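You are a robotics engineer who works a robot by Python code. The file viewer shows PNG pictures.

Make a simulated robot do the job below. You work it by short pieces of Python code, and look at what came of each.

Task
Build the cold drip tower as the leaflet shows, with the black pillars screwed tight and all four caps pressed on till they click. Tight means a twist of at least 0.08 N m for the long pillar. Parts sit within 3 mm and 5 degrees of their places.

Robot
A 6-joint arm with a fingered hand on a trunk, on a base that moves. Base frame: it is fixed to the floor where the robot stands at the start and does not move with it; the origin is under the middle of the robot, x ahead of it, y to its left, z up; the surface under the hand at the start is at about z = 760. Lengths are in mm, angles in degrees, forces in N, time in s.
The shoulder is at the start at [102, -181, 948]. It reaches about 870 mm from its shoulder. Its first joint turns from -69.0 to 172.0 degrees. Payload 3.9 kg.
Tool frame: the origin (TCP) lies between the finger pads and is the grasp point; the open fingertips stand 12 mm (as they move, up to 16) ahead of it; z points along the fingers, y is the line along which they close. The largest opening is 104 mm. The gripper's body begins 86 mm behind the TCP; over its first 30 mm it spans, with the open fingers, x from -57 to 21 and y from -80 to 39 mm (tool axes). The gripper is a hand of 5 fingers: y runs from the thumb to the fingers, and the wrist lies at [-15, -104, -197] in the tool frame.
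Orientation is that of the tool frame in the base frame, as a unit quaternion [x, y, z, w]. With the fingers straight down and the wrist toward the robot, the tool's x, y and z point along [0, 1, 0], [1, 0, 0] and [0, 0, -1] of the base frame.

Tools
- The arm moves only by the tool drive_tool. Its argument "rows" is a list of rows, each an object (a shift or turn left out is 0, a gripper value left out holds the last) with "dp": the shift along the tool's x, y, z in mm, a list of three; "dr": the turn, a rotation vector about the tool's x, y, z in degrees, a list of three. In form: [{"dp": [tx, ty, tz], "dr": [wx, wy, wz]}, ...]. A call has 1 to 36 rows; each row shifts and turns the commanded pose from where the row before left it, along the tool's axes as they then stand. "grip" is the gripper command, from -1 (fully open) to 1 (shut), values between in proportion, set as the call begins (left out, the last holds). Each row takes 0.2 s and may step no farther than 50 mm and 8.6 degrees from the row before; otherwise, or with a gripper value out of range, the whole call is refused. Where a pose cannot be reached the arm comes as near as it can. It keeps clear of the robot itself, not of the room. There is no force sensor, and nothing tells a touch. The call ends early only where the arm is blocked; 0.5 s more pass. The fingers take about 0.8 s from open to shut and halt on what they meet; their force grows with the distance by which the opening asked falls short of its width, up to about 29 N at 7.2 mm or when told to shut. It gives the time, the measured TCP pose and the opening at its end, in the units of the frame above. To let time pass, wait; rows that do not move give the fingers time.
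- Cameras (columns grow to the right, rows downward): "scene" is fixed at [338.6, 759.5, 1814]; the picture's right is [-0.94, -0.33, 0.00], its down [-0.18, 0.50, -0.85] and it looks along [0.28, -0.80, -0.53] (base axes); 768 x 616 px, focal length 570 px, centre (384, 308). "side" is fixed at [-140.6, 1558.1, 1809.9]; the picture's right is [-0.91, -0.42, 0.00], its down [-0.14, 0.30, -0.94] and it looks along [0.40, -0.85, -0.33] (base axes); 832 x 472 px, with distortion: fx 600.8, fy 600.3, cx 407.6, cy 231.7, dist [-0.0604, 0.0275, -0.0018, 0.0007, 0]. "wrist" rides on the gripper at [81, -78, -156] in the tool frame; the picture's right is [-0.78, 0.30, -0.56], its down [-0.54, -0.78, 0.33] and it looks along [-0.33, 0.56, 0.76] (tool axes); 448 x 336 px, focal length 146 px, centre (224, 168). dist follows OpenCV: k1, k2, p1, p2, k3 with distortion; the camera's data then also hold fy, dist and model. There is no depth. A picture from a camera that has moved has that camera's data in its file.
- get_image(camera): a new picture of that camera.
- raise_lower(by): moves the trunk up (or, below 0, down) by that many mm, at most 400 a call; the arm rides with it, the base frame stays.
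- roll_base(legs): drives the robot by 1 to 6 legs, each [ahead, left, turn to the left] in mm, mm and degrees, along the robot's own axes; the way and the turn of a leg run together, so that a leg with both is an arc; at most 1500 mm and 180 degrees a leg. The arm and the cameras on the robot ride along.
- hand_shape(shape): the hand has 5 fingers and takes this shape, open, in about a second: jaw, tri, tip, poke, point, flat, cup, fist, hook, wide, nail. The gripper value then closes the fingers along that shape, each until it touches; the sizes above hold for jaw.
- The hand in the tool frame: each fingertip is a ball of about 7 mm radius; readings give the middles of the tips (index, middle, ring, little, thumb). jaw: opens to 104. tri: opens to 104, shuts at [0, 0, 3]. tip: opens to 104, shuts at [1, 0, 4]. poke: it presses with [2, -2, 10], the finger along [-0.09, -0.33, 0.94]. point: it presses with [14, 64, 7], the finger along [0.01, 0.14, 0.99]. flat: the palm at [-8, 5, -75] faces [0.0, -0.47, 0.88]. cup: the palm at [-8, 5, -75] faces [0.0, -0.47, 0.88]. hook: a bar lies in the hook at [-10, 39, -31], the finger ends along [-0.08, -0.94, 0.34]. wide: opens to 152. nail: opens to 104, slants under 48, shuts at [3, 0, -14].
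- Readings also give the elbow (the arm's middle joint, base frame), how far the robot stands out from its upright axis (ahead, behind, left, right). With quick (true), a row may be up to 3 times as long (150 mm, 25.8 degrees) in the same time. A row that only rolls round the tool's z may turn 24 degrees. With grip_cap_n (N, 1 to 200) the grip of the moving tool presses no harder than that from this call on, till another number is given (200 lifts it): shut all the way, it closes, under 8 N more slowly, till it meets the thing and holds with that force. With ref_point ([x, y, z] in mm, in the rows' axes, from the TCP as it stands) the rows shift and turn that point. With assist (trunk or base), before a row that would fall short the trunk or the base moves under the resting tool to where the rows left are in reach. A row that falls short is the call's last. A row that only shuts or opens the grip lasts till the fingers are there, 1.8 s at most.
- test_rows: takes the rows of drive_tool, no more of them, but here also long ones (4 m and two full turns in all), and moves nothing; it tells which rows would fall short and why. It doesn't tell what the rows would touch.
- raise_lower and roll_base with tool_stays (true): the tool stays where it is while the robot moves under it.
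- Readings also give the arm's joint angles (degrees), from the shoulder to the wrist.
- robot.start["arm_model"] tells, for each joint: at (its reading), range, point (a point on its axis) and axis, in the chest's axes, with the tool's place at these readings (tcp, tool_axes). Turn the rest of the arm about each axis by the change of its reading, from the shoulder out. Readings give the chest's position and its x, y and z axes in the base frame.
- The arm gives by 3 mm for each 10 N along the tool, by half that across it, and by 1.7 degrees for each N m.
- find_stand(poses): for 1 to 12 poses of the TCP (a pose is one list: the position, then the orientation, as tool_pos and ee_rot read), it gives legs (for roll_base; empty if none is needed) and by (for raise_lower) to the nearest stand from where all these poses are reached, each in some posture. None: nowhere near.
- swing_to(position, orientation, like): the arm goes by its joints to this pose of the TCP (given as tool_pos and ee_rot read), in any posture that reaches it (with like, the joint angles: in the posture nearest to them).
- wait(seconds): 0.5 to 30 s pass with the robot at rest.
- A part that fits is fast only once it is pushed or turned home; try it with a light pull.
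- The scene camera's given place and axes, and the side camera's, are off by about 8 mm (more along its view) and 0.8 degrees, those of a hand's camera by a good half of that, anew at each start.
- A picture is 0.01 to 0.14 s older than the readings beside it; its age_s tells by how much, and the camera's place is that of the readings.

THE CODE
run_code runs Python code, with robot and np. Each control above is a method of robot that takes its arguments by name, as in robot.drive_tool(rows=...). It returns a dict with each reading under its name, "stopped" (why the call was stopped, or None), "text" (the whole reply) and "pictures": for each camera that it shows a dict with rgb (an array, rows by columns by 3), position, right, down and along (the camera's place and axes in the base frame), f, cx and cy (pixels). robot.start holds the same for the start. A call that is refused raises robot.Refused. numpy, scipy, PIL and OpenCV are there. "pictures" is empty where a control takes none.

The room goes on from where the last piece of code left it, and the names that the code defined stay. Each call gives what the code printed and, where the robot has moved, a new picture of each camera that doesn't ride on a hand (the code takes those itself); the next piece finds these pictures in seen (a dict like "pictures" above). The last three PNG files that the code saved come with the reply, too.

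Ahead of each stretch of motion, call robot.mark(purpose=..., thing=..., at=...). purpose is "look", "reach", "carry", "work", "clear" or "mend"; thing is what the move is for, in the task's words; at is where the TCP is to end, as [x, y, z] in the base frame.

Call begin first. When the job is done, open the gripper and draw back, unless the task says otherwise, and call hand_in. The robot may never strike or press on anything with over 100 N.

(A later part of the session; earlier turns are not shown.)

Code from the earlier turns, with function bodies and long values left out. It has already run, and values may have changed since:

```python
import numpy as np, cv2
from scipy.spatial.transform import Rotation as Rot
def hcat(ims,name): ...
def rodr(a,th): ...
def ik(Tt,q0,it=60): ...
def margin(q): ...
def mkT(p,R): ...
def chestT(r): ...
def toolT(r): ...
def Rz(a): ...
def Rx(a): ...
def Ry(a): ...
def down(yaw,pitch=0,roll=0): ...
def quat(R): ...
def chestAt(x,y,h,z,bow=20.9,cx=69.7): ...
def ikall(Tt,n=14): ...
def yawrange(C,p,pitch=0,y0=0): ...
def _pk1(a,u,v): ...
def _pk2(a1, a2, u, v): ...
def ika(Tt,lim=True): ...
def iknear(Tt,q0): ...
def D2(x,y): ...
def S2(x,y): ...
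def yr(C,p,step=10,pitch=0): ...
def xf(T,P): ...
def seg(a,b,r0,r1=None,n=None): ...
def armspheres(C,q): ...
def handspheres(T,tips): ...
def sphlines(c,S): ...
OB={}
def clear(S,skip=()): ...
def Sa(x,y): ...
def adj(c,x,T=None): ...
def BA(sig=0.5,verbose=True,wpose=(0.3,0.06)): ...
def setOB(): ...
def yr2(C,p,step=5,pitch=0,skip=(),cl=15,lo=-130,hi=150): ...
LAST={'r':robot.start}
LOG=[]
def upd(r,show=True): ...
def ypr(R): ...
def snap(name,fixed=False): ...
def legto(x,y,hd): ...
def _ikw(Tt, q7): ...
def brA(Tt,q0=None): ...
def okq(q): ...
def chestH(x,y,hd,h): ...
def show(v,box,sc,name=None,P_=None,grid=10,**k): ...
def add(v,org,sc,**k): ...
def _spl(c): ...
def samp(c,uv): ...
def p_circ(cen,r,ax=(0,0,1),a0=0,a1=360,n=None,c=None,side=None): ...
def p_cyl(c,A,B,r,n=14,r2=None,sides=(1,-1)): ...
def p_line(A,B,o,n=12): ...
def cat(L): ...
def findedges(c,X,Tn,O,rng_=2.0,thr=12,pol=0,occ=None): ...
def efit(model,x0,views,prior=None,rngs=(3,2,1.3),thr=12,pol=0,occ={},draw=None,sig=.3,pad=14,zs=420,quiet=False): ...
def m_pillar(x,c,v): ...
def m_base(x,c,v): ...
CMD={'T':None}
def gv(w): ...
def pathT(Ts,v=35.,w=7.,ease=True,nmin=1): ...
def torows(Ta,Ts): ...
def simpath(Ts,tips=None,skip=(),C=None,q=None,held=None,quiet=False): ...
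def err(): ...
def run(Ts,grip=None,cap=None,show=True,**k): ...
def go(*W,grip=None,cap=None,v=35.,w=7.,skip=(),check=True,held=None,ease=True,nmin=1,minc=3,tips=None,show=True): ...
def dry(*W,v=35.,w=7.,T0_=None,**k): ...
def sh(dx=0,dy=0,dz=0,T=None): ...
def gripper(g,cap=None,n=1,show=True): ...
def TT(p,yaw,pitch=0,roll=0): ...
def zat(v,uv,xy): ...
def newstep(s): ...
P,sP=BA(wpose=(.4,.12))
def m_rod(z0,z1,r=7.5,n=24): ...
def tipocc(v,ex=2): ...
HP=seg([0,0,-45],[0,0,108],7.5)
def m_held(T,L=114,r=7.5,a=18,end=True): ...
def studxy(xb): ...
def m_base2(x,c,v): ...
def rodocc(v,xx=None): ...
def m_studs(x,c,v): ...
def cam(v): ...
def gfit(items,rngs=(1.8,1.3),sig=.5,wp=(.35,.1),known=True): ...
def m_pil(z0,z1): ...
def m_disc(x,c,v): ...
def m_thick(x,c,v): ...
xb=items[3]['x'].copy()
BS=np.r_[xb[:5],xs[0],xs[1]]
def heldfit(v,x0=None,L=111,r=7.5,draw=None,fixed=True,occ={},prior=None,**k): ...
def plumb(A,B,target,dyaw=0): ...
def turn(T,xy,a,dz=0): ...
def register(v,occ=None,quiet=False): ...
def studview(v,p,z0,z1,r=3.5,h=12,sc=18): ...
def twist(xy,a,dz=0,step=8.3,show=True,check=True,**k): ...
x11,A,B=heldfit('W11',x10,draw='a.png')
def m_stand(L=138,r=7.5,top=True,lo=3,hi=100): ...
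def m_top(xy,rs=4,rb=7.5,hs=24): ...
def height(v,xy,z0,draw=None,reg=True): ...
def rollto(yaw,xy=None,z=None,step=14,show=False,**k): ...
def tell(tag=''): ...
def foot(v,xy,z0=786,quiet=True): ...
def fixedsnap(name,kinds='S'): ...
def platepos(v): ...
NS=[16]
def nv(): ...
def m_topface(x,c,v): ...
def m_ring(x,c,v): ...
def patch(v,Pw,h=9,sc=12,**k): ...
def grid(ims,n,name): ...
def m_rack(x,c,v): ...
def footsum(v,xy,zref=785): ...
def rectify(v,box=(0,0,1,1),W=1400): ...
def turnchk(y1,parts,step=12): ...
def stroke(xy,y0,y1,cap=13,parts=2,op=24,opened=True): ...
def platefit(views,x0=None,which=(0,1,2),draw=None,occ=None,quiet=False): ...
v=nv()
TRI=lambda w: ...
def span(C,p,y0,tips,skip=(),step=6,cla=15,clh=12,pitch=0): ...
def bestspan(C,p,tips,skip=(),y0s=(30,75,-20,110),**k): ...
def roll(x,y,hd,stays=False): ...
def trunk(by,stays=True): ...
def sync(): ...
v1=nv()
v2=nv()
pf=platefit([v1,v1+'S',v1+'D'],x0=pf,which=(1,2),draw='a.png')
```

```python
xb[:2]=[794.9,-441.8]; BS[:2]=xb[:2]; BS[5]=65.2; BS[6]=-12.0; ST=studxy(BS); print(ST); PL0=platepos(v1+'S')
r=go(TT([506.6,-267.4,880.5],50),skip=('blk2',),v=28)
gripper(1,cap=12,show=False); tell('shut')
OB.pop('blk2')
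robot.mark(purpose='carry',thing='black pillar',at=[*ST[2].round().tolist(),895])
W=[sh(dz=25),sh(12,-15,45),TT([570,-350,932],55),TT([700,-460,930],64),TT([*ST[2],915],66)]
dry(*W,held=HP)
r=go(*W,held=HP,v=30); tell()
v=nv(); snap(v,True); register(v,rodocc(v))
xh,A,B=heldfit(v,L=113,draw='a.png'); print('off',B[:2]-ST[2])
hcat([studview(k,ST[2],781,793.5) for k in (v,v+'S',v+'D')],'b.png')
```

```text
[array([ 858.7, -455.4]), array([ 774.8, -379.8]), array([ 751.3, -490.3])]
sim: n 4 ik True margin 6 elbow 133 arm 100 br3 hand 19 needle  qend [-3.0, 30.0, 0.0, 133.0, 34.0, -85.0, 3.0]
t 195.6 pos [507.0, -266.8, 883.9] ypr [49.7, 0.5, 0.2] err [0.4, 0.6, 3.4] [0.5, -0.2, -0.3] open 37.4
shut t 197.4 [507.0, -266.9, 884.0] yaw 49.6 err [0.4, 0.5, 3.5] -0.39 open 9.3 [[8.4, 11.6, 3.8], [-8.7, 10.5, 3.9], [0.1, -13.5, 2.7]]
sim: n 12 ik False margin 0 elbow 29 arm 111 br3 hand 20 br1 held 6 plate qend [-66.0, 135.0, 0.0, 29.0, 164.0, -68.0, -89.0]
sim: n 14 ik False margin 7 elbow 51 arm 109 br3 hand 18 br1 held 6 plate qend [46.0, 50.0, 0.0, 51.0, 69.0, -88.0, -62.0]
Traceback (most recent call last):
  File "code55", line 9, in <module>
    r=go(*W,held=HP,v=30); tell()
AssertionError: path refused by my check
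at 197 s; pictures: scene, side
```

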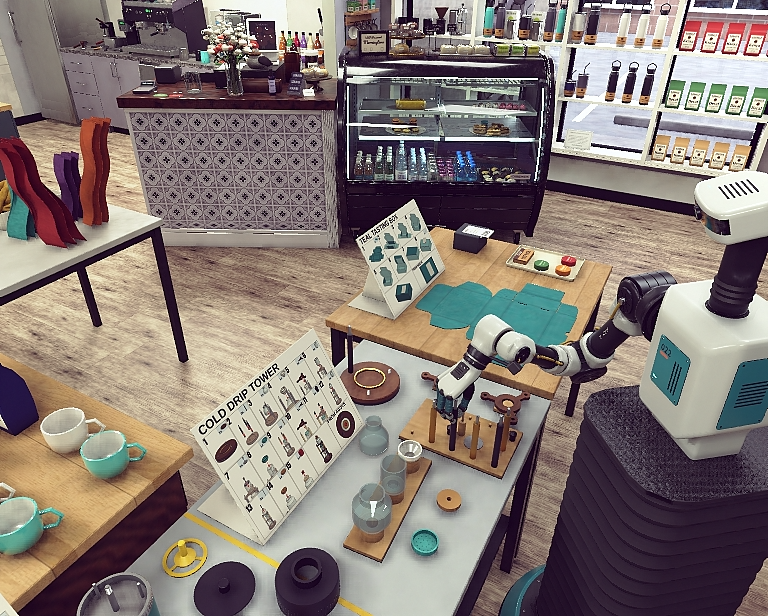

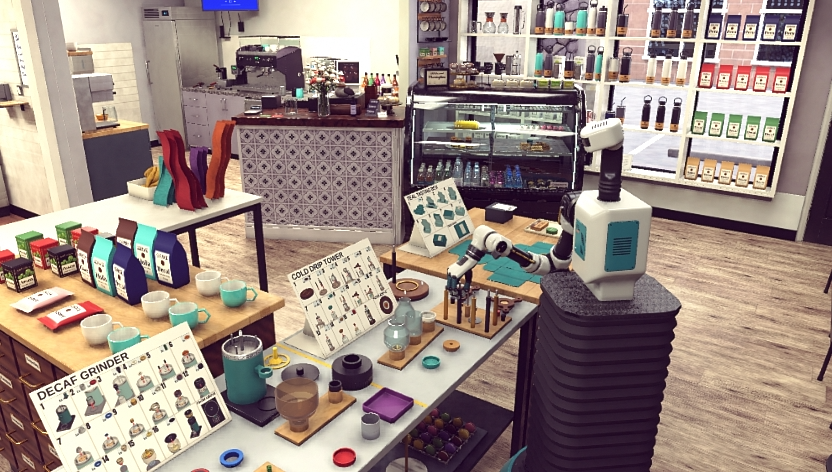

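```python
CMD['T']=sh(.3,.3,2.2)
for W in ([sh(dz=25),sh(8,-12,42,turn(CMD['T'],(507,-267),-5)),TT([565,-318,928],28),TT([660,-350,928],28),TT([735,-440,926],48),TT([*ST[2],917],66)],
          [sh(dz=25),sh(8,-12,42,turn(CMD['T'],(507,-267),-5)),TT([565,-318,928],20),TT([660,-370,928],20),TT([735,-455,926],48),TT([*ST[2],917],66)]):
    Ts=pathT([CMD['T']]+W,30); simpath(Ts,held=HP)
    q=np.array(LAST['r']['joint angles']); Ci=np.linalg.inv(chestT(LAST['r'])); o=[]
    for T in Ts: q,ok=ik(Ci@T,q); o.append((int(q[1]),int(q[3]),int(q[5])))
    print(o)
```

```text
sim: n 16 ik True margin 7 elbow 51 arm 110 br3 hand 14 br1 held 8 plate qend [46.0, 50.0, 0.0, 51.0, 69.0, -88.0, -62.0]
[(32, 134, -86), (37, 137, -86), (41, 136, -85), (42, 135, -85), (45, 131, -83), (47, 126, -80), (47, 120, -80), (46, 114, -79), (46, 108, -78), (49, 102, -74), (52, 95, -72), (53, 87, -73), (53, 77, -76), (52, 67, -80), (51, 55, -86), (50, 51, -87)]
sim: n 18 ik True margin 7 elbow 51 arm 110 br3 hand 13 br1 held 8 plate qend [46.0, 50.0, 0.0, 51.0, 69.0, -88.0, -62.0]
[(32, 134, -86), (38, 137, -86), (39, 136, -86), (37, 136, -89), (35, 134, -91), (35, 131, -92), (42, 127, -86), (45, 122, -83), (47, 117, -80), (49, 112, -77), (52, 106, -73), (55, 99, -69), (56, 92, -69), (56, 85, -71), (55, 76, -75), (53, 66, -80), (51, 55, -86), (50, 51, -87)]
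at 197 s; pictures: none, as the robot has not moved
```

```python
W=[sh(dz=25),sh(8,-12,42,turn(CMD['T'],(507,-267),-5)),TT([565,-318,928],28),TT([660,-350,928],28),TT([735,-440,926],48),TT([*ST[2],917],66)]
r=go(*W,held=HP,v=30); tell()
v=nv(); snap(v,True); register(v,rodocc(v))
xh,A,B=heldfit(v,L=115,draw='a.png'); print('off',B[:2]-ST[2])
hcat([studview(k,ST[2],781,793.5) for k in (v,v+'S',v+'D')],'b.png')
```

```text
sim: n 16 ik True margin 7 elbow 51 arm 110 br3 hand 14 br1 held 8 plate qend [46.0, 50.0, 0.0, 51.0, 69.0, -88.0, -62.0]
t 201.9 pos [750.2, -491.5, 916.5] ypr [65.9, -0.0, 0.1] err [-1.1, -1.2, -0.5] [0.0, 0.1, -0.1] open 7.6
 t 201.9 [750.2, -491.5, 916.5] yaw 65.9 err [-1.1, -1.2, -0.5] -0.13 open 7.6 [[9.3, 11.2, 3.3], [-9.1, 9.1, 4.0], [0.2, -11.6, 3.5]]
reg W34 [-0.06, -0.04, 0.28, -0.03, -0.0, 0.0] 45 med 0.07
[-1.44, 2.21, 1.16, -0.68, 112.53] sd [0.41, 0.4, 0.39, 0.34, 0.71] {'W34': (56, 0.32), 'W34S': (59, 0.19), 'W34D': (59, 0.16)}
at TCP [ 752.4 -490.1  916.5] end [ 748.6 -491.6  804. ] lean [-1.9 -0.8]
off [-2.6 -1.3]
at 202 s; pictures: scene, side, a.png, b.png
```

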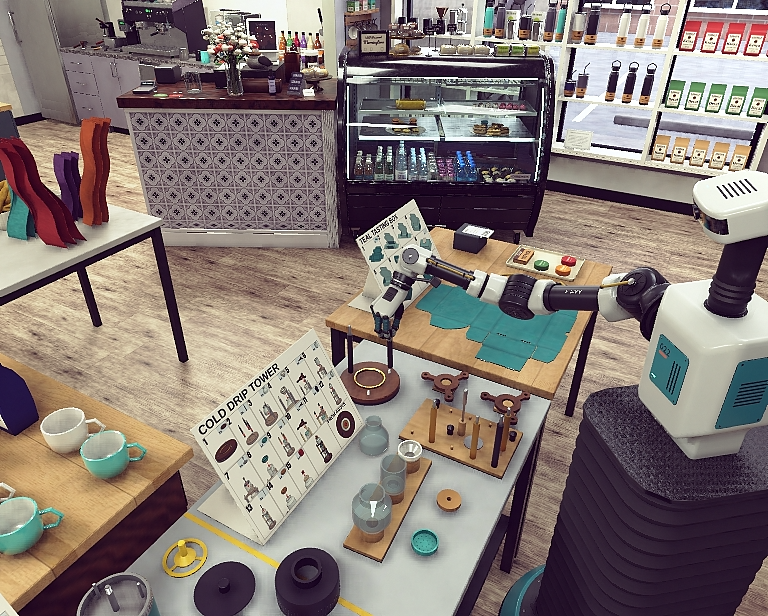

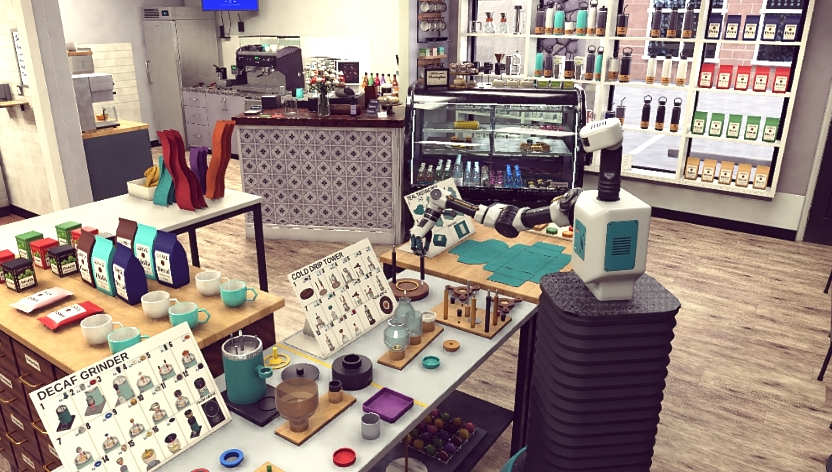

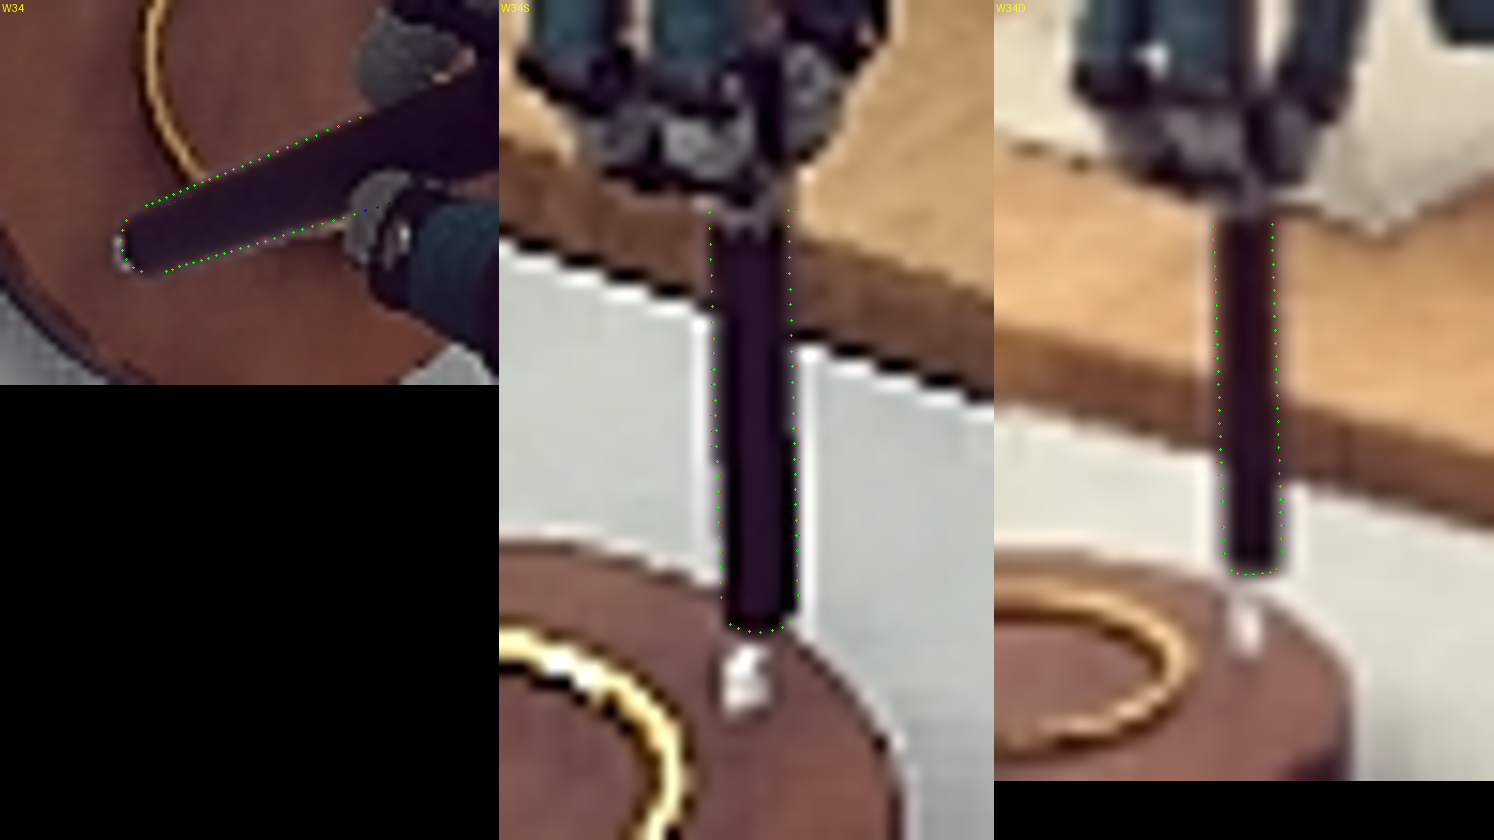

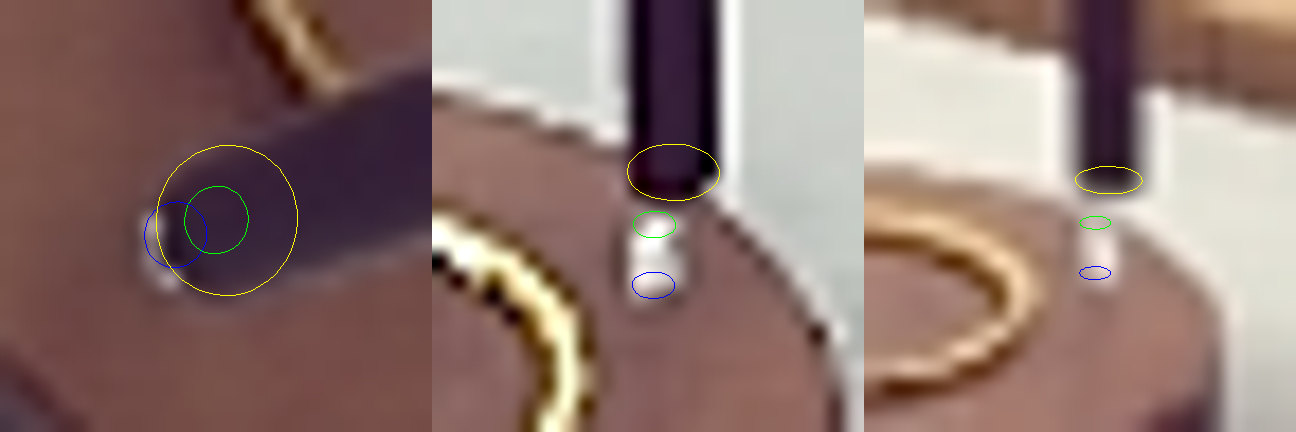

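```python
def insert_rod(xy,ztop,xh,A,B,depth=7.5,bias=(-1.2,0),r_=7.5,zb=781,tol=1.1,reg=True):
    go(plumb(A+[bias[0],bias[1],0],B,[*xy,ztop+3]),v=8,show=False,check=False,nmin=2)
    v=nv(); snap(v,True)
    if reg: register(v,rodocc(v))
    xh,A,B=heldfit(v,xh,draw='a.png',r=r_); d=np.array(xy)-B[:2]; print('off',-d); tell('hover')
    if np.linalg.norm(d)>2.2: return xh,A,B,False
    e0=err()[0][2]; dz=ztop-B[2]
    go(sh(d[0],d[1],dz*.4),sh(d[0],d[1],dz-3),v=4,show=False,check=False); tell('3 in')
    if err()[0][2]-e0<1.6: go(sh(dz=-(depth-3)),v=3,show=False,check=False); tell('in')
    v=nv(); snap(v,True)
    if reg: register(v,rodocc(v))
    xh,A,B=heldfit(v,xh,r=r_); print('off',B[:2]-xy)
    globals()['B']=B
    hcat([studview(k,xy,zb,ztop) for k in (v,v+'S',v+'D')],'b.png')
    return xh,A,B,True
xyB=np.array([750.9,-490.5])
xh,A,B,ok=insert_rod(xyB,793.5,xh,A,B)
```

```text
reg W35 [-0.09, 0.15, -0.3, 0.06, 0.03, -0.0] 47 med 0.10
[-0.17, 3.11, 2.21, -0.06, 113.29] sd [0.38, 0.38, 0.35, 0.33, 0.59] {'W35': (55, 0.22), 'W35S': (58, 0.09), 'W35D': (59, 0.06)}
at TCP [ 751.4 -489.   909.1] end [ 750.4 -489.2  795.7] lean [-0.5 -0.1]
off [-0.5  1.3]
hover t 202.7 [750.0, -491.8, 909.0] yaw 66.0 err [-0.9, -1.1, -0.6] -0.01 open 7.6 [[9.3, 11.2, 3.3], [-9.1, 9.1, 4.0], [0.2, -11.6, 3.5]]
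3 in t 203.8 [751.0, -492.8, 904.9] yaw 65.9 err [-0.4, -0.8, 0.6] -0.12 open 7.6 [[9.3, 11.2, 3.3], [-9.1, 9.1, 4.0], [0.2, -11.6, 3.5]]
in t 204.7 [750.1, -492.8, 900.9] yaw 66.0 err [-1.3, -0.8, 1.1] -0.01 open 7.6 [[9.3, 11.2, 3.3], [-9.1, 7.9, 3.9], [1.0, -12.0, 2.9]]
reg W36 [0.13, -0.07, 0.68, -0.05, -0.14, 0.01] 46 med 0.07
[-0.26, 2.48, 1.57, -0.6, 114.98] sd [0.4, 0.42, 0.35, 0.36, 0.6] {'W36': (55, 0.21), 'W36S': (58, 0.06), 'W36D': (59, 0.06)}
at TCP [ 751.3 -490.6  901. ] end [ 750.9 -490.9  785.9] lean [-0.2 -0.1]
off [ 0.  -0.4]
at 205 s; pictures: scene, side, a.png, b.png
```

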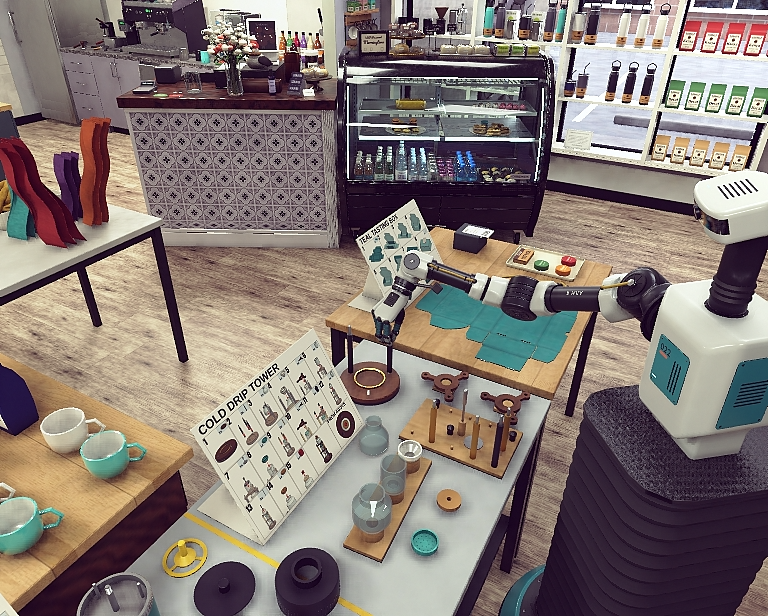

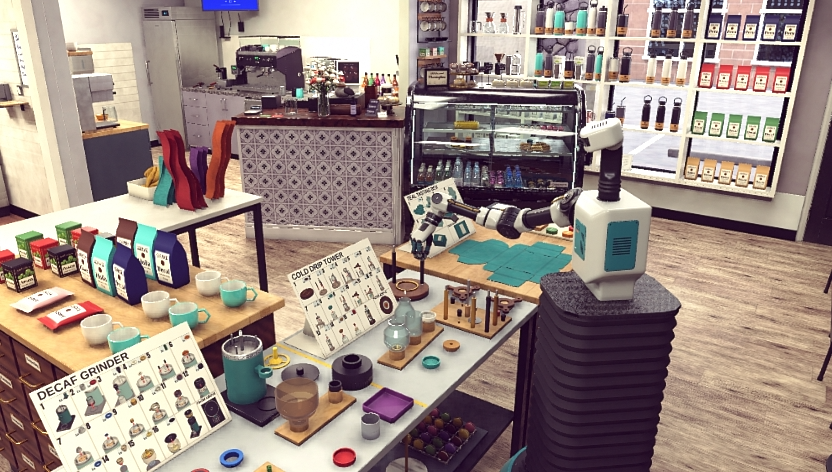

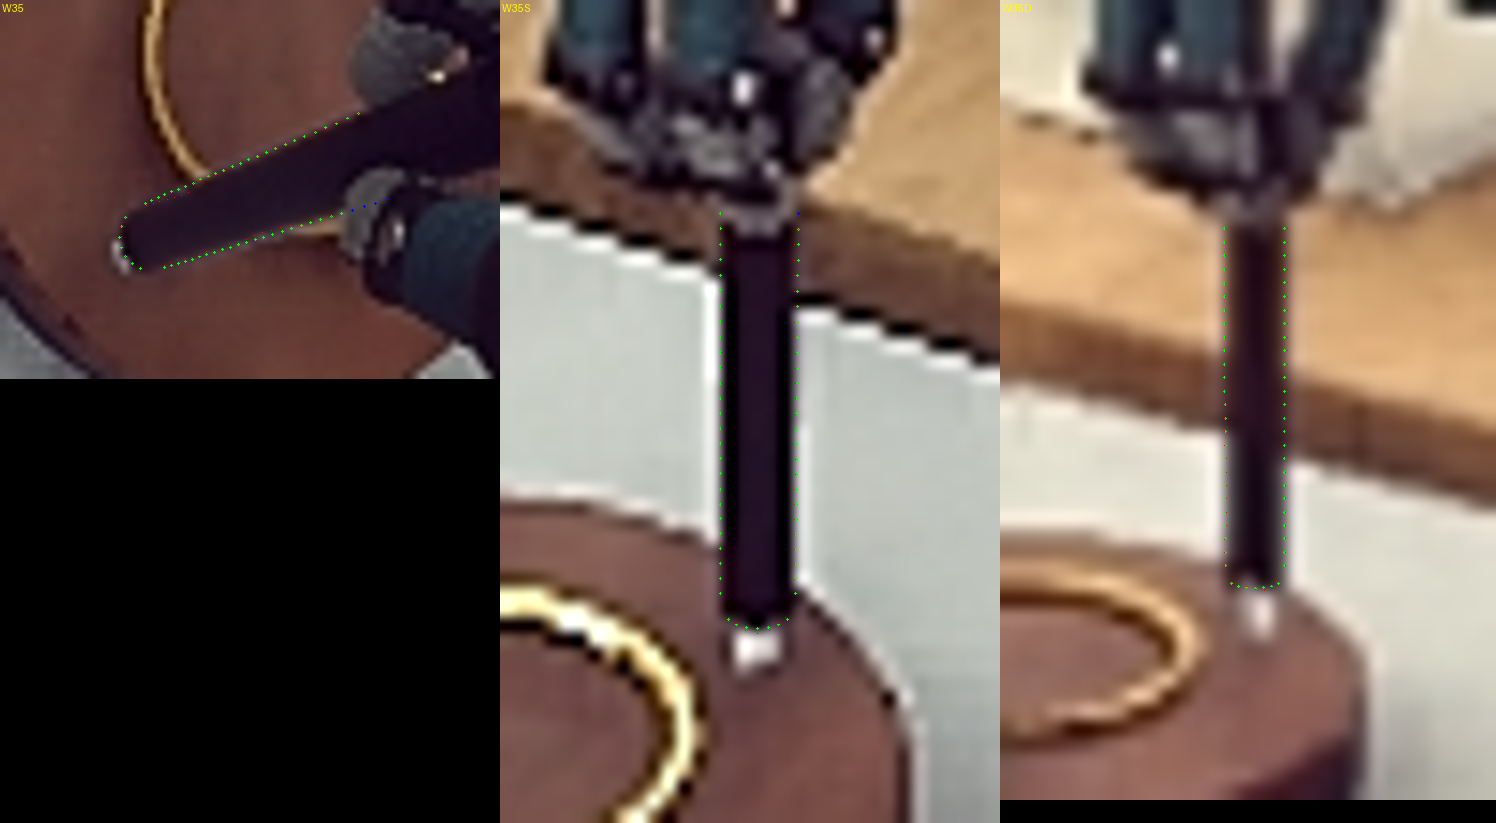

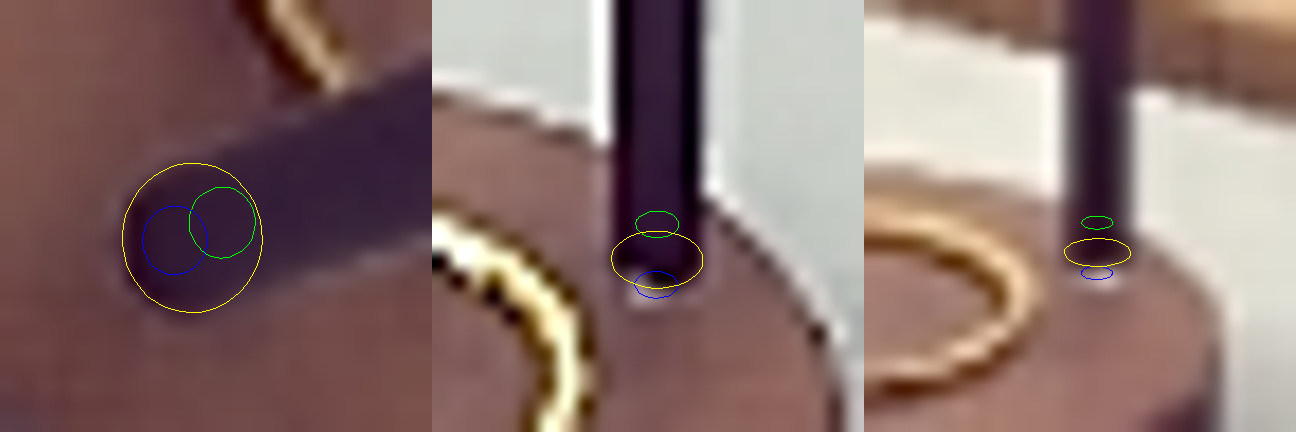

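```python
robot.mark(purpose='work',thing='black pillar',at=[751,-490,895])
print(bestspan(chestT(LAST['r']),[751,-490.5,898],TRI(24),step=3))
print(footsum('W36S',xyB),footsum('W36D',xyB))
z=CMD['T'][2,3]
r=go(TT([*(xyB+[.6,-.3]),z-.2],30),TT([*(xyB+[.5,.3]),z-.4],-30),TT([*(xyB+[.4,.5]),z-.6],-90),w=8.4); tell()
gripper(gv(24),show=False); v=nv(); snap(v,True); print(footsum(v+'S',xyB),footsum(v+'D',xyB))
tot=156
for i in range(3):
    if not stroke(xyB,68,-92,parts=1): break
    tot+=160
print(tot)
```

```text
(-102, 75)
-10.54 -11.2
sim: n 20 ik True margin 14 elbow 43 arm 68 needle hand 40 pC  qend [52.0, 26.0, 0.0, 43.0, -21.0, -101.0, 96.0]
t 209.2 pos [749.0, -491.5, 898.9] ypr [-90.0, -0.1, -0.2] err [-2.3, -1.5, -0.3] [0.1, 0.2, 0.0] open 8.0
 t 209.2 [749.0, -491.5, 898.9] yaw -90.0 err [-2.3, -1.5, -0.3] 0.00 open 8.0 [[8.2, 10.1, 3.1], [-8.6, 8.6, 4.0], [-0.9, -12.4, 2.5]]
-11.94 -12.3
plate [0.0, -0.0] err [-3.0, -0.2, -0.4] -0.29 th [1.4, -12.2]
W38 t 221.1 foot -12.94 -13.18
plate [-0.0, -0.0] err [-2.7, -2.7, 0.4] -0.29 th [-2.5, -14.3]
W39 t 229.9 foot -13.75 -13.63
plate [-0.0, -0.0] err [-3.0, -1.1, -0.6] -0.06 th [-1.0, -12.8]
W40 t 240.4 foot -14.34 -13.86
636
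at 240 s; pictures: scene, side
```

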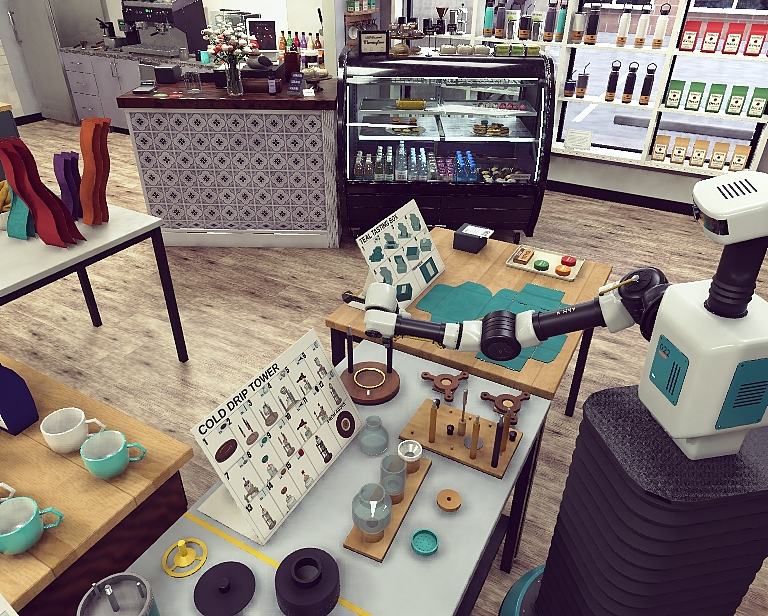

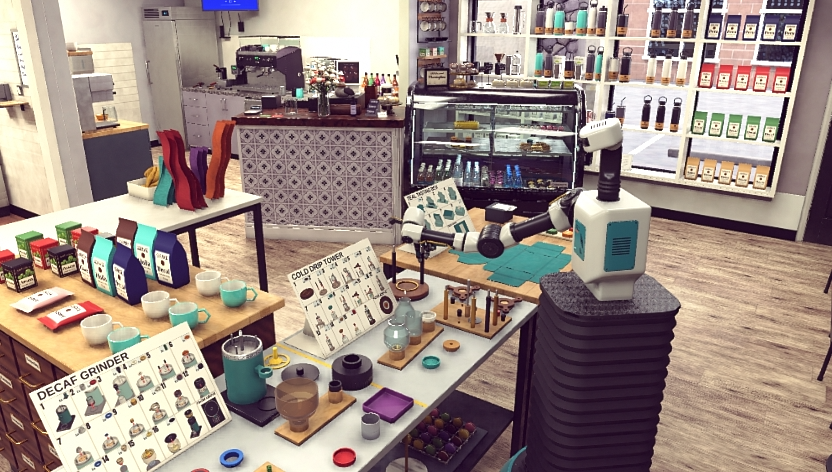

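```python
for L in LOG[-13:]:
    print(L['time'],L['tool_pos'],round(ypr(toolT(L)[:3,:3])[0]),(np.array(L['tool_pos'])-L['cmd'][:3,3]).round(1),L['opening'],[L['fingertips'][i][:2] for i in (0,1,4)])
```

```text
211.1 [750.1, -491.8, 899.4] -90 [-1.2 -1.8  0.2] 24.7 [[9.3, 19.3], [-8.6, 18.7], [-1.2, -20.8]]
213.4 [752.3, -491.5, 899.1] 68 [ 1.  -1.5 -0.1] 24.7 [[9.3, 19.3], [-8.6, 18.7], [-1.2, -20.8]]
215.6 [752.3, -491.7, 898.9] 68 [ 1.  -1.7 -0.3] 7.1 [[8.1, 10.8], [-9.1, 6.3], [0.0, -13.0]]
219.2 [748.3, -490.2, 898.8] -92 [-3.  -0.2 -0.4] 5.8 [[9.0, 11.0], [-9.9, 3.4], [1.4, -12.2]]
221.1 [749.1, -489.8, 898.6] -92 [-2.2  0.2 -0.6] 23.9 [[8.5, 19.6], [-8.4, 18.7], [-0.1, -19.6]]
223.6 [750.4, -492.6, 898.8] 68 [-0.9 -2.6 -0.4] 23.9 [[8.8, 19.1], [-8.4, 18.7], [-0.1, -19.6]]
225.1 [751.8, -491.5, 899.1] 68 [ 0.5 -1.5 -0.1] 5.2 [[8.6, 9.6], [-9.6, 5.0], [-0.3, -12.8]]
228.5 [748.6, -492.7, 899.6] -92 [-2.7 -2.7  0.4] 5.2 [[7.4, 8.9], [-9.9, 6.3], [-2.5, -14.3]]
229.9 [751.0, -491.1, 899.4] -92 [-0.3 -1.1  0.2] 25.8 [[7.4, 19.3], [-8.9, 20.3], [0.3, -20.2]]
232.5 [751.4, -491.1, 899.3] 68 [ 0.1 -1.1  0.1] 25.6 [[9.1, 19.3], [-8.9, 20.3], [0.3, -20.2]]
234.7 [751.8, -492.4, 899.4] 68 [ 0.5 -2.4  0.2] 7.8 [[10.0, 10.9], [-9.2, 6.4], [-0.1, -13.1]]
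238.1 [748.3, -491.1, 898.6] -92 [-3.  -1.1 -0.6] 6.1 [[8.0, 9.8], [-10.2, 6.1], [-1.0, -12.8]]
240.4 [751.8, -492.5, 899.6] -92 [ 0.5 -2.5  0.4] 24.4 [[8.4, 18.6], [-9.1, 19.5], [0.3, -19.9]]
at 240 s; pictures: none, as the robot has not moved
```

```python
def turnchk(y1,parts,step=12):
    y0=ypr(CMD['T'][:3,:3])[0]; out=[]; ok=True
    for i in range(parts):
        rollto(y0+(y1-y0)*(i+1)/parts,step=step); fixedsnap('tmp'); d=platepos('tmpS')-PL0; e=err(); f=LAST['r']['fingertips']
        out.append('pl %s err %s %.2f %s'%(d.round(1).tolist(),e[0].round(1).tolist(),e[1][2],[f[i][:2] for i in (0,1,4)]))
        if np.linalg.norm(d)>1.0 or abs(f[4][0])>3.4: ok=False; break
    print('\n'.join(out)); return ok
for i in range(4):
    if not stroke(xyB,70,-95,parts=1 if i<2 else 2): break
    tot+=165
print(tot)
```

```text
pl [0.0, -0.0] err [-3.5, -2.0, -0.8] -0.62 [[10.4, 8.6], [-9.1, 6.8], [-2.1, -13.8]]
W41 t 250.1 foot -14.59 -14.06
pl [0.1, 0.0] err [-3.3, -0.1, 0.1] -0.62 [[8.1, 9.6], [-10.0, 4.1], [-1.7, -12.6]]
W42 t 260.1 foot -15.01 -14.31
pl [0.1, 0.1] err [-2.2, -2.0, -0.0] -0.25 [[7.9, 11.7], [-8.9, 7.1], [-1.8, -12.0]]
pl [0.1, 0.0] err [-2.3, -1.5, -0.6] -0.50 [[7.9, 11.7], [-8.9, 7.1], [-1.0, -12.1]]
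W43 t 271.0 foot -15.58 -14.64
pl [0.1, 0.1] err [-1.9, -2.3, -0.7] -0.57 [[10.6, 9.7], [-8.7, 6.6], [-1.1, -11.9]]
pl [0.1, 0.1] err [-2.9, -1.9, -0.0] -0.73 [[8.4, 9.4], [-10.0, 6.2], [-0.6, -11.9]]
W44 t 281.6 foot -15.72 -15.06
1296
at 282 s; pictures: scene, side
```

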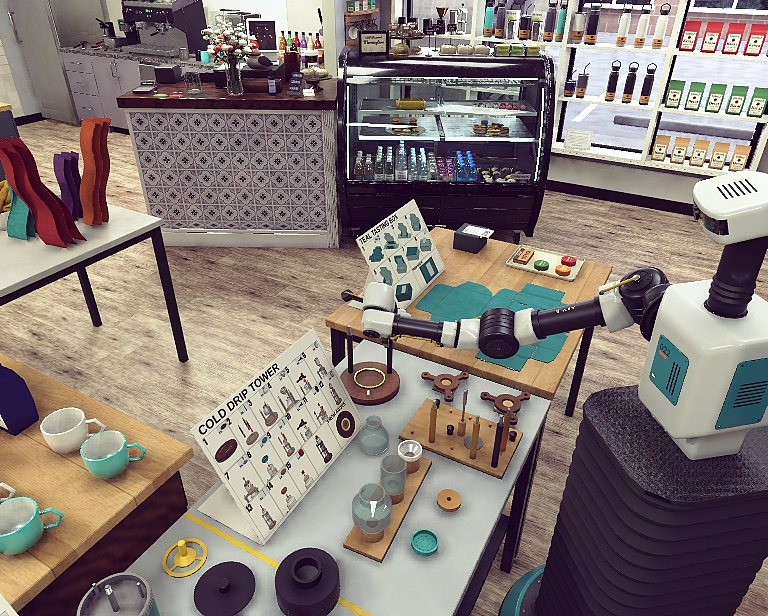

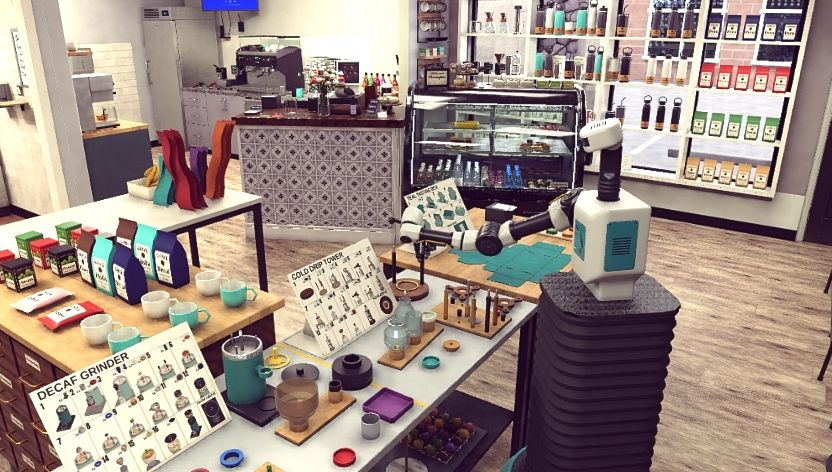

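```python
for i in range(3):
    if not stroke(xyB,70,-95,parts=3): break
    tot+=165
print(tot, foot('W%d'%NS[0],xyB,783))
```

```text
pl [0.1, 0.1] err [0.0, -2.9, 0.2] -0.78 [[8.7, 9.2], [-8.4, 4.4], [-0.8, -14.3]]
pl [0.0, 0.0] err [-2.2, -2.9, -0.2] -0.56 [[8.7, 9.2], [-8.4, 4.4], [-0.8, -14.3]]
pl [0.0, 0.0] err [-3.1, -2.7, 1.0] -0.39 [[8.4, 8.4], [-9.4, 4.0], [-0.8, -14.3]]
W45 t 291.8 foot -16.45 -15.43
pl [0.1, 0.1] err [-1.2, -2.8, 1.2] -0.46 [[8.8, 10.0], [-10.0, 6.0], [-3.3, -12.3]]
pl [0.1, 0.1] err [-4.4, -4.9, -1.2] -0.46 [[10.0, 10.8], [-9.1, 3.4], [-4.0, -10.5]]
W46 t 302.4 foot -16.31 -15.43
1461 [781.9, 781.0, 783.4]
at 302 s; pictures: scene, side
```

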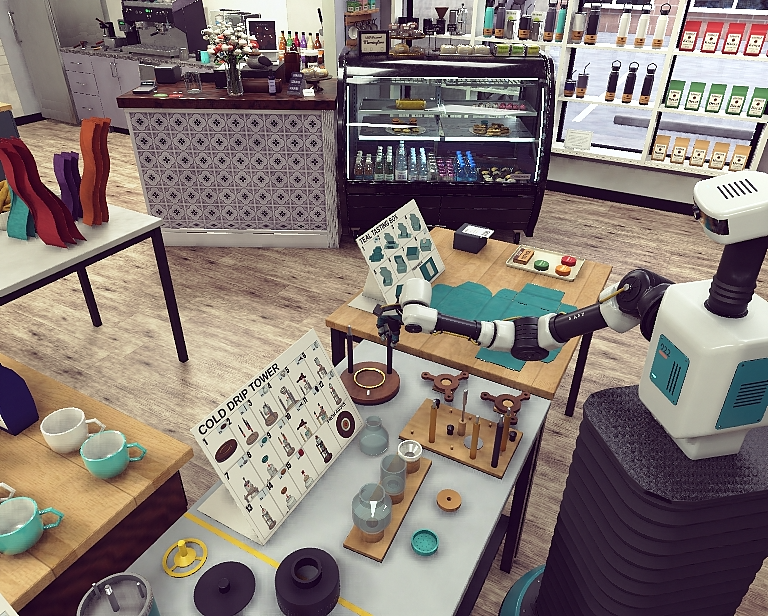

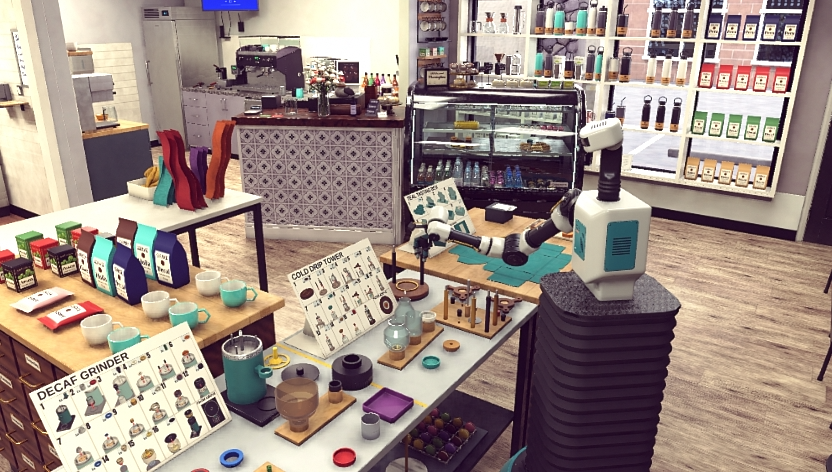

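```python
def tighten(y0,angles,cap=20):
    if y0 is not None: rollto(y0,step=20)
    gripper(1,cap=cap,show=False); tell('shut')
    for a in angles:
        rollto(a,step=9); fixedsnap('tmp'); pf=platefit(['tmpS'],which=(),quiet=True); tell('turn pl %s'%(pf[:2]-PL0).round(1).tolist())
        if np.linalg.norm(pf[:2]-PL0)>1.5: break
run([sh(-1,0,-1)],show=False)
tighten(None,(-58,-76,-94))
gripper(gv(26),show=False); tell('open')
v=nv(); snap(v,True); print(footsum(v+'S',xyB),footsum(v+'D',xyB))
```

```text
shut t 304.5 [749.7, -490.8, 898.0] yaw -40.5 err [-0.6, -0.8, -0.2] -0.46 open 6.4 [[9.9, 8.2, 4.4], [-8.3, 8.8, 2.9], [-0.8, -13.3, 3.1]]
turn pl [0.1, 0.0] t 305.6 [750.3, -490.5, 897.9] yaw -58.5 err [0.0, -0.5, -0.3] -0.53 open 5.9 [[10.0, 6.1, 3.6], [-8.9, 10.0, 3.8], [-3.4, -13.3, 2.2]]
turn pl [0.1, 0.1] t 307.0 [750.4, -490.7, 897.6] yaw -76.2 err [0.1, -0.7, -0.6] -0.22 open 5.5 [[9.9, 5.8, 3.7], [-6.3, 10.8, 3.3], [-3.6, -12.2, 2.6]]
turn pl [0.1, 0.1] t 308.2 [751.0, -494.1, 896.7] yaw -94.7 err [0.7, -4.1, -1.5] -0.70 open 5.4 [[9.3, 5.9, 3.5], [-11.0, 5.8, 1.6], [12.7, -3.5, -1.8]]
open t 309.6 [750.0, -491.5, 897.4] yaw -94.6 err [-0.3, -1.5, -0.8] -0.59 open 27.6 [[9.3, 20.4, 3.0], [-8.9, 19.5, 3.1], [0.8, -20.4, 3.8]]
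-16.49 -15.46
at 310 s; pictures: scene, side
```

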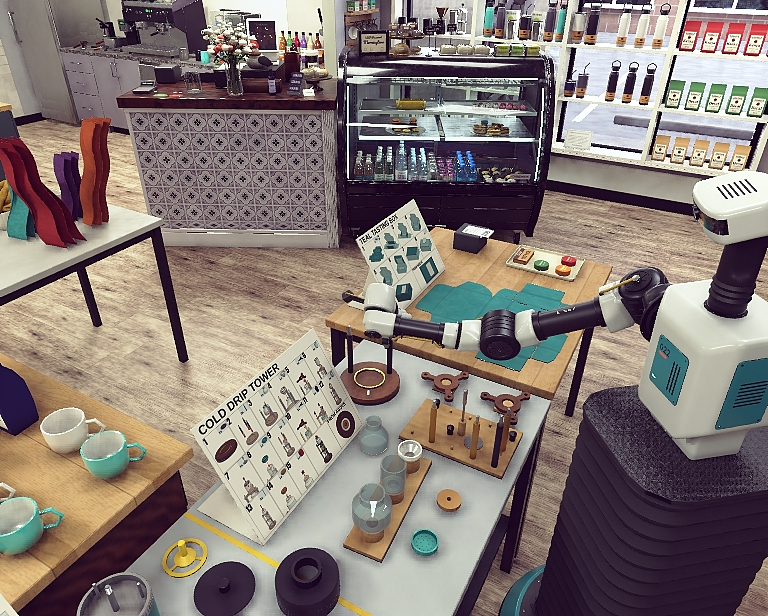

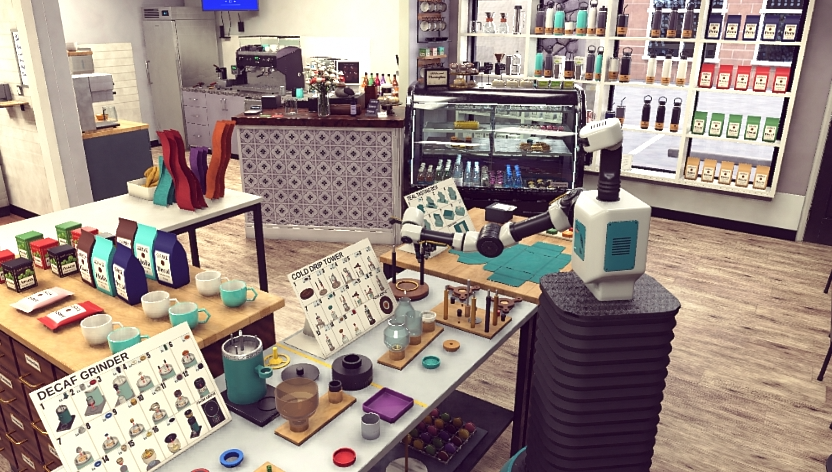

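```python
OB['pB']=(750.9,-490.5,8,943)
def trace(W,v=35,w=7,T0_=None,C=None,q=None,**k):
    Ts=pathT([CMD['T'] if T0_ is None else T0_]+list(W),v,w); res=simpath(Ts,C=C,q=q,**k)
    q=np.array(LAST['r']['joint angles']) if q is None else q; Ci=np.linalg.inv(chestT(LAST['r']) if C is None else C); o=[]
    for T in Ts: q,ok=ik(Ci@T,q); o.append((int(q[1]),int(q[3]),int(q[5])) if ok else None)
    print('  ',o[::2]); return res
W=[sh(dz=40),sh(0,3,68),TT([735,-400,972],-20),TT([680,-290,968],60),TT([540,-235,960],105),TT([396.5,-249,947],118)]
trace(W,w=8.3,skip=('pB','blk3'),tips=TRI(36))
Tq=TT([396.5,-249,947],118); q=brA(np.linalg.inv(chestT(LAST['r']))@Tq)
trace([TT([396.5,-249,883],118)],T0_=Tq,q=q,skip=('blk3',),tips=TRI(36))
print(robot.test_rows(rows=torows(CMD['T'],pathT([CMD['T']]+W,35,8.3)))['text'])
```

```text
sim: n 65 ik False margin 0 elbow 42 arm 9 br3 hand 36 br2  qend [49.0, -23.0, 0.0, 108.0, -54.0, -115.0, 172.0]
   [(26, 41, -104), (26, 49, -110), (25, 63, -108), (26, 74, -105), (28, 83, -101), (30, 90, -97), (33, 95, -93), (37, 98, -89), (40, 99, -86), (41, 97, -86), (39, 96, -90), (35, 104, -91), (29, 109, -94), (20, 110, -99), (12, 107, -102), (5, 103, -105), (1, 97, -108), (-1, 90, -112), None, None, None, None, None, None, None, None, None, None, None, None, None, None, None]
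sim: n 4 ik True margin 3 elbow 136 arm 94 needle hand 22 br3  qend [-0.0, 36.0, 0.0, 136.0, 75.0, -100.0, -46.0]
   [(45, 140, -96), (37, 137, -99)]
Traceback (most recent call last):
  File "code64", line 12, in <module>
    print(robot.test_rows(rows=torows(CMD['T'],pathT([CMD['T']]+W,35,8.3)))['text'])
          ~~~~~~~~~~~~~~~^^^^^^^^^^^^^^^^^^^^^^^^^^^^^^^^^^^^^^^^^^^^^^^^^^
Refused: the rows must be a list of 1 to 36 entries
at 310 s; pictures: none, as the robot has not moved
```

```python
src=open('/workdir/lib8.py').read()
new='''rv=np.array([(Rot.from_matrix(T[:3,:3])*R0.inv()).as_rotvec() for T in Ts])
    for i in range(1,len(rv)):
        nn_=np.linalg.norm(rv[i])
        if nn_>1e-6:
            alt=rv[i]*(1-2*np.pi/nn_)
            if np.linalg.norm(alt-rv[i-1])<np.linalg.norm(rv[i]-rv[i-1]): rv[i]=alt'''
a=src.index('def pathT'); b=src.index('def torows')
exec(src[a:b].replace('rv=np.array([(Rot.from_matrix(T[:3,:3])*R0.inv()).as_rotvec() for T in Ts])',new))
W=[sh(dz=40),sh(0,3,68),TT([735,-400,970],-20),TT([670,-300,960],55),TT([530,-245,952],100),TT([396.5,-249,947],118)]
trace(W,w=8.3,skip=('pB','blk3'),tips=TRI(36))
print(robot.test_rows(rows=torows(CMD['T'],pathT([CMD['T']]+W,35,8.3)))['text'])
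```

```text
sim: n 31 ik True margin 3 elbow 42 arm 66 br3 hand 33 br2  qend [6.0, 47.0, 0.0, 141.0, 88.0, -95.0, -35.0]
   [(26, 41, -104), (26, 49, -110), (25, 63, -108), (26, 74, -105), (28, 83, -101), (30, 90, -97), (33, 95, -93), (36, 99, -90), (38, 102, -87), (40, 103, -86), (40, 103, -88), (39, 106, -92), (38, 112, -98), (40, 122, -100), (44, 133, -98), (47, 141, -95)]
every row is in reach
fingertips at the last pose, as now bent (base frame): [[382.0, -233.0, 945.0], [398.0, -225.0, 944.0], [425.0, -242.0, 1006.0], [436.0, -237.0, 1012.0], [408.0, -266.0, 945.0]]
at 310 s; pictures: scene, side
```

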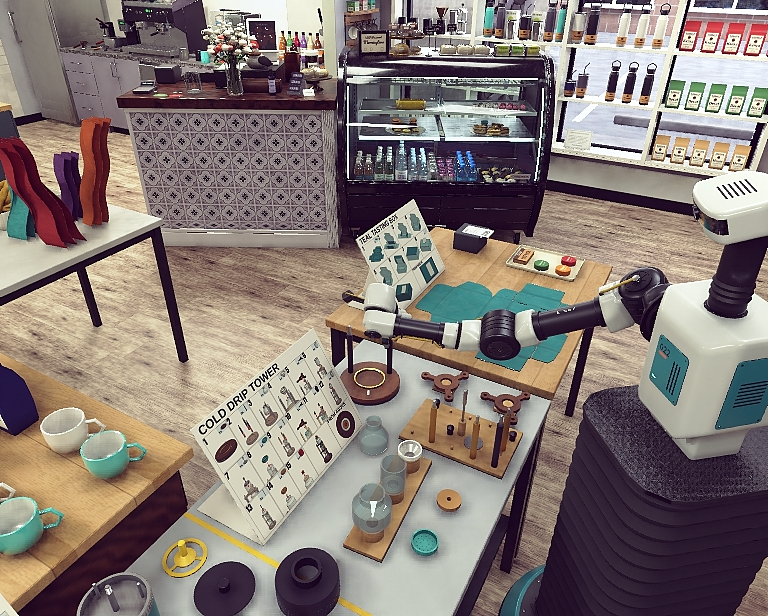

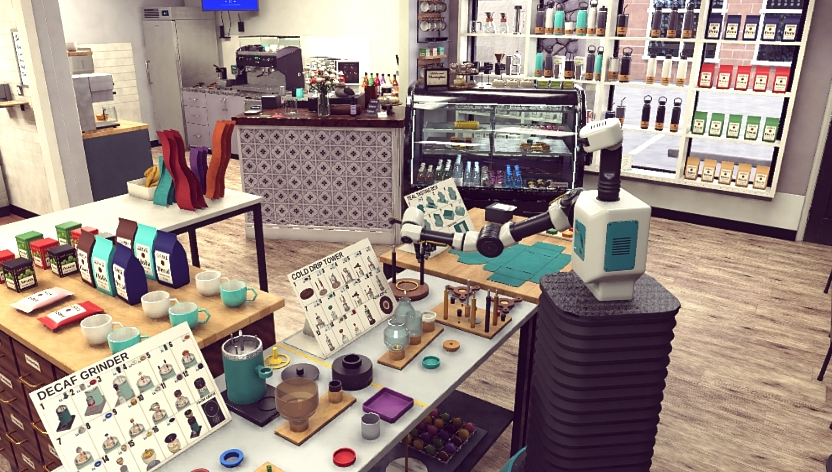

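```python
def resync(dp=(0,0,0),dr=(0,0,0)): CMD['T']=mkT(CMD['T'][:3,3]+dp,Rot.from_rotvec(np.radians(dr)).as_matrix()@CMD['T'][:3,:3])
resync((-.4,-1.4,0),(0,0,-.45))
robot.mark(purpose='reach',thing='black pillar',at=[396,-249,883])
W=[sh(dz=40),sh(0,3,68),TT([735,-400,970],-20),TT([670,-300,960],55),TT([530,-245,952],100),TT([396.5,-249,947],118)]
r=go(*W,w=8.3,skip=('pB','blk3'),grip=gv(36))
v=nv(); snap(v,True)
efit(m_pil(778,900),[396.5,-249,7.5],[v],prior=[1,1,1],pol=1,draw='b.png')
show(v,(0,0,448,336),3,'a.png',list(P.values()),grid=0)
```

```text
sim: n 31 ik True margin 3 elbow 42 arm 66 br3 hand 32 br2  qend [6.0, 47.0, 0.0, 141.0, 88.0, -95.0, -35.0]
t 317.1 pos [396.2, -249.9, 948.1] ypr [118.1, 0.2, -0.1] err [-0.3, -0.9, 1.1] [0.2, 0.1, 0.1] open 36.1
[395.81, -248.82, 7.49] sd [0.49, 1.49, 0.17] {'W48': (40, 0.06)}
at 317 s; pictures: scene, side, b.png, a.png
```

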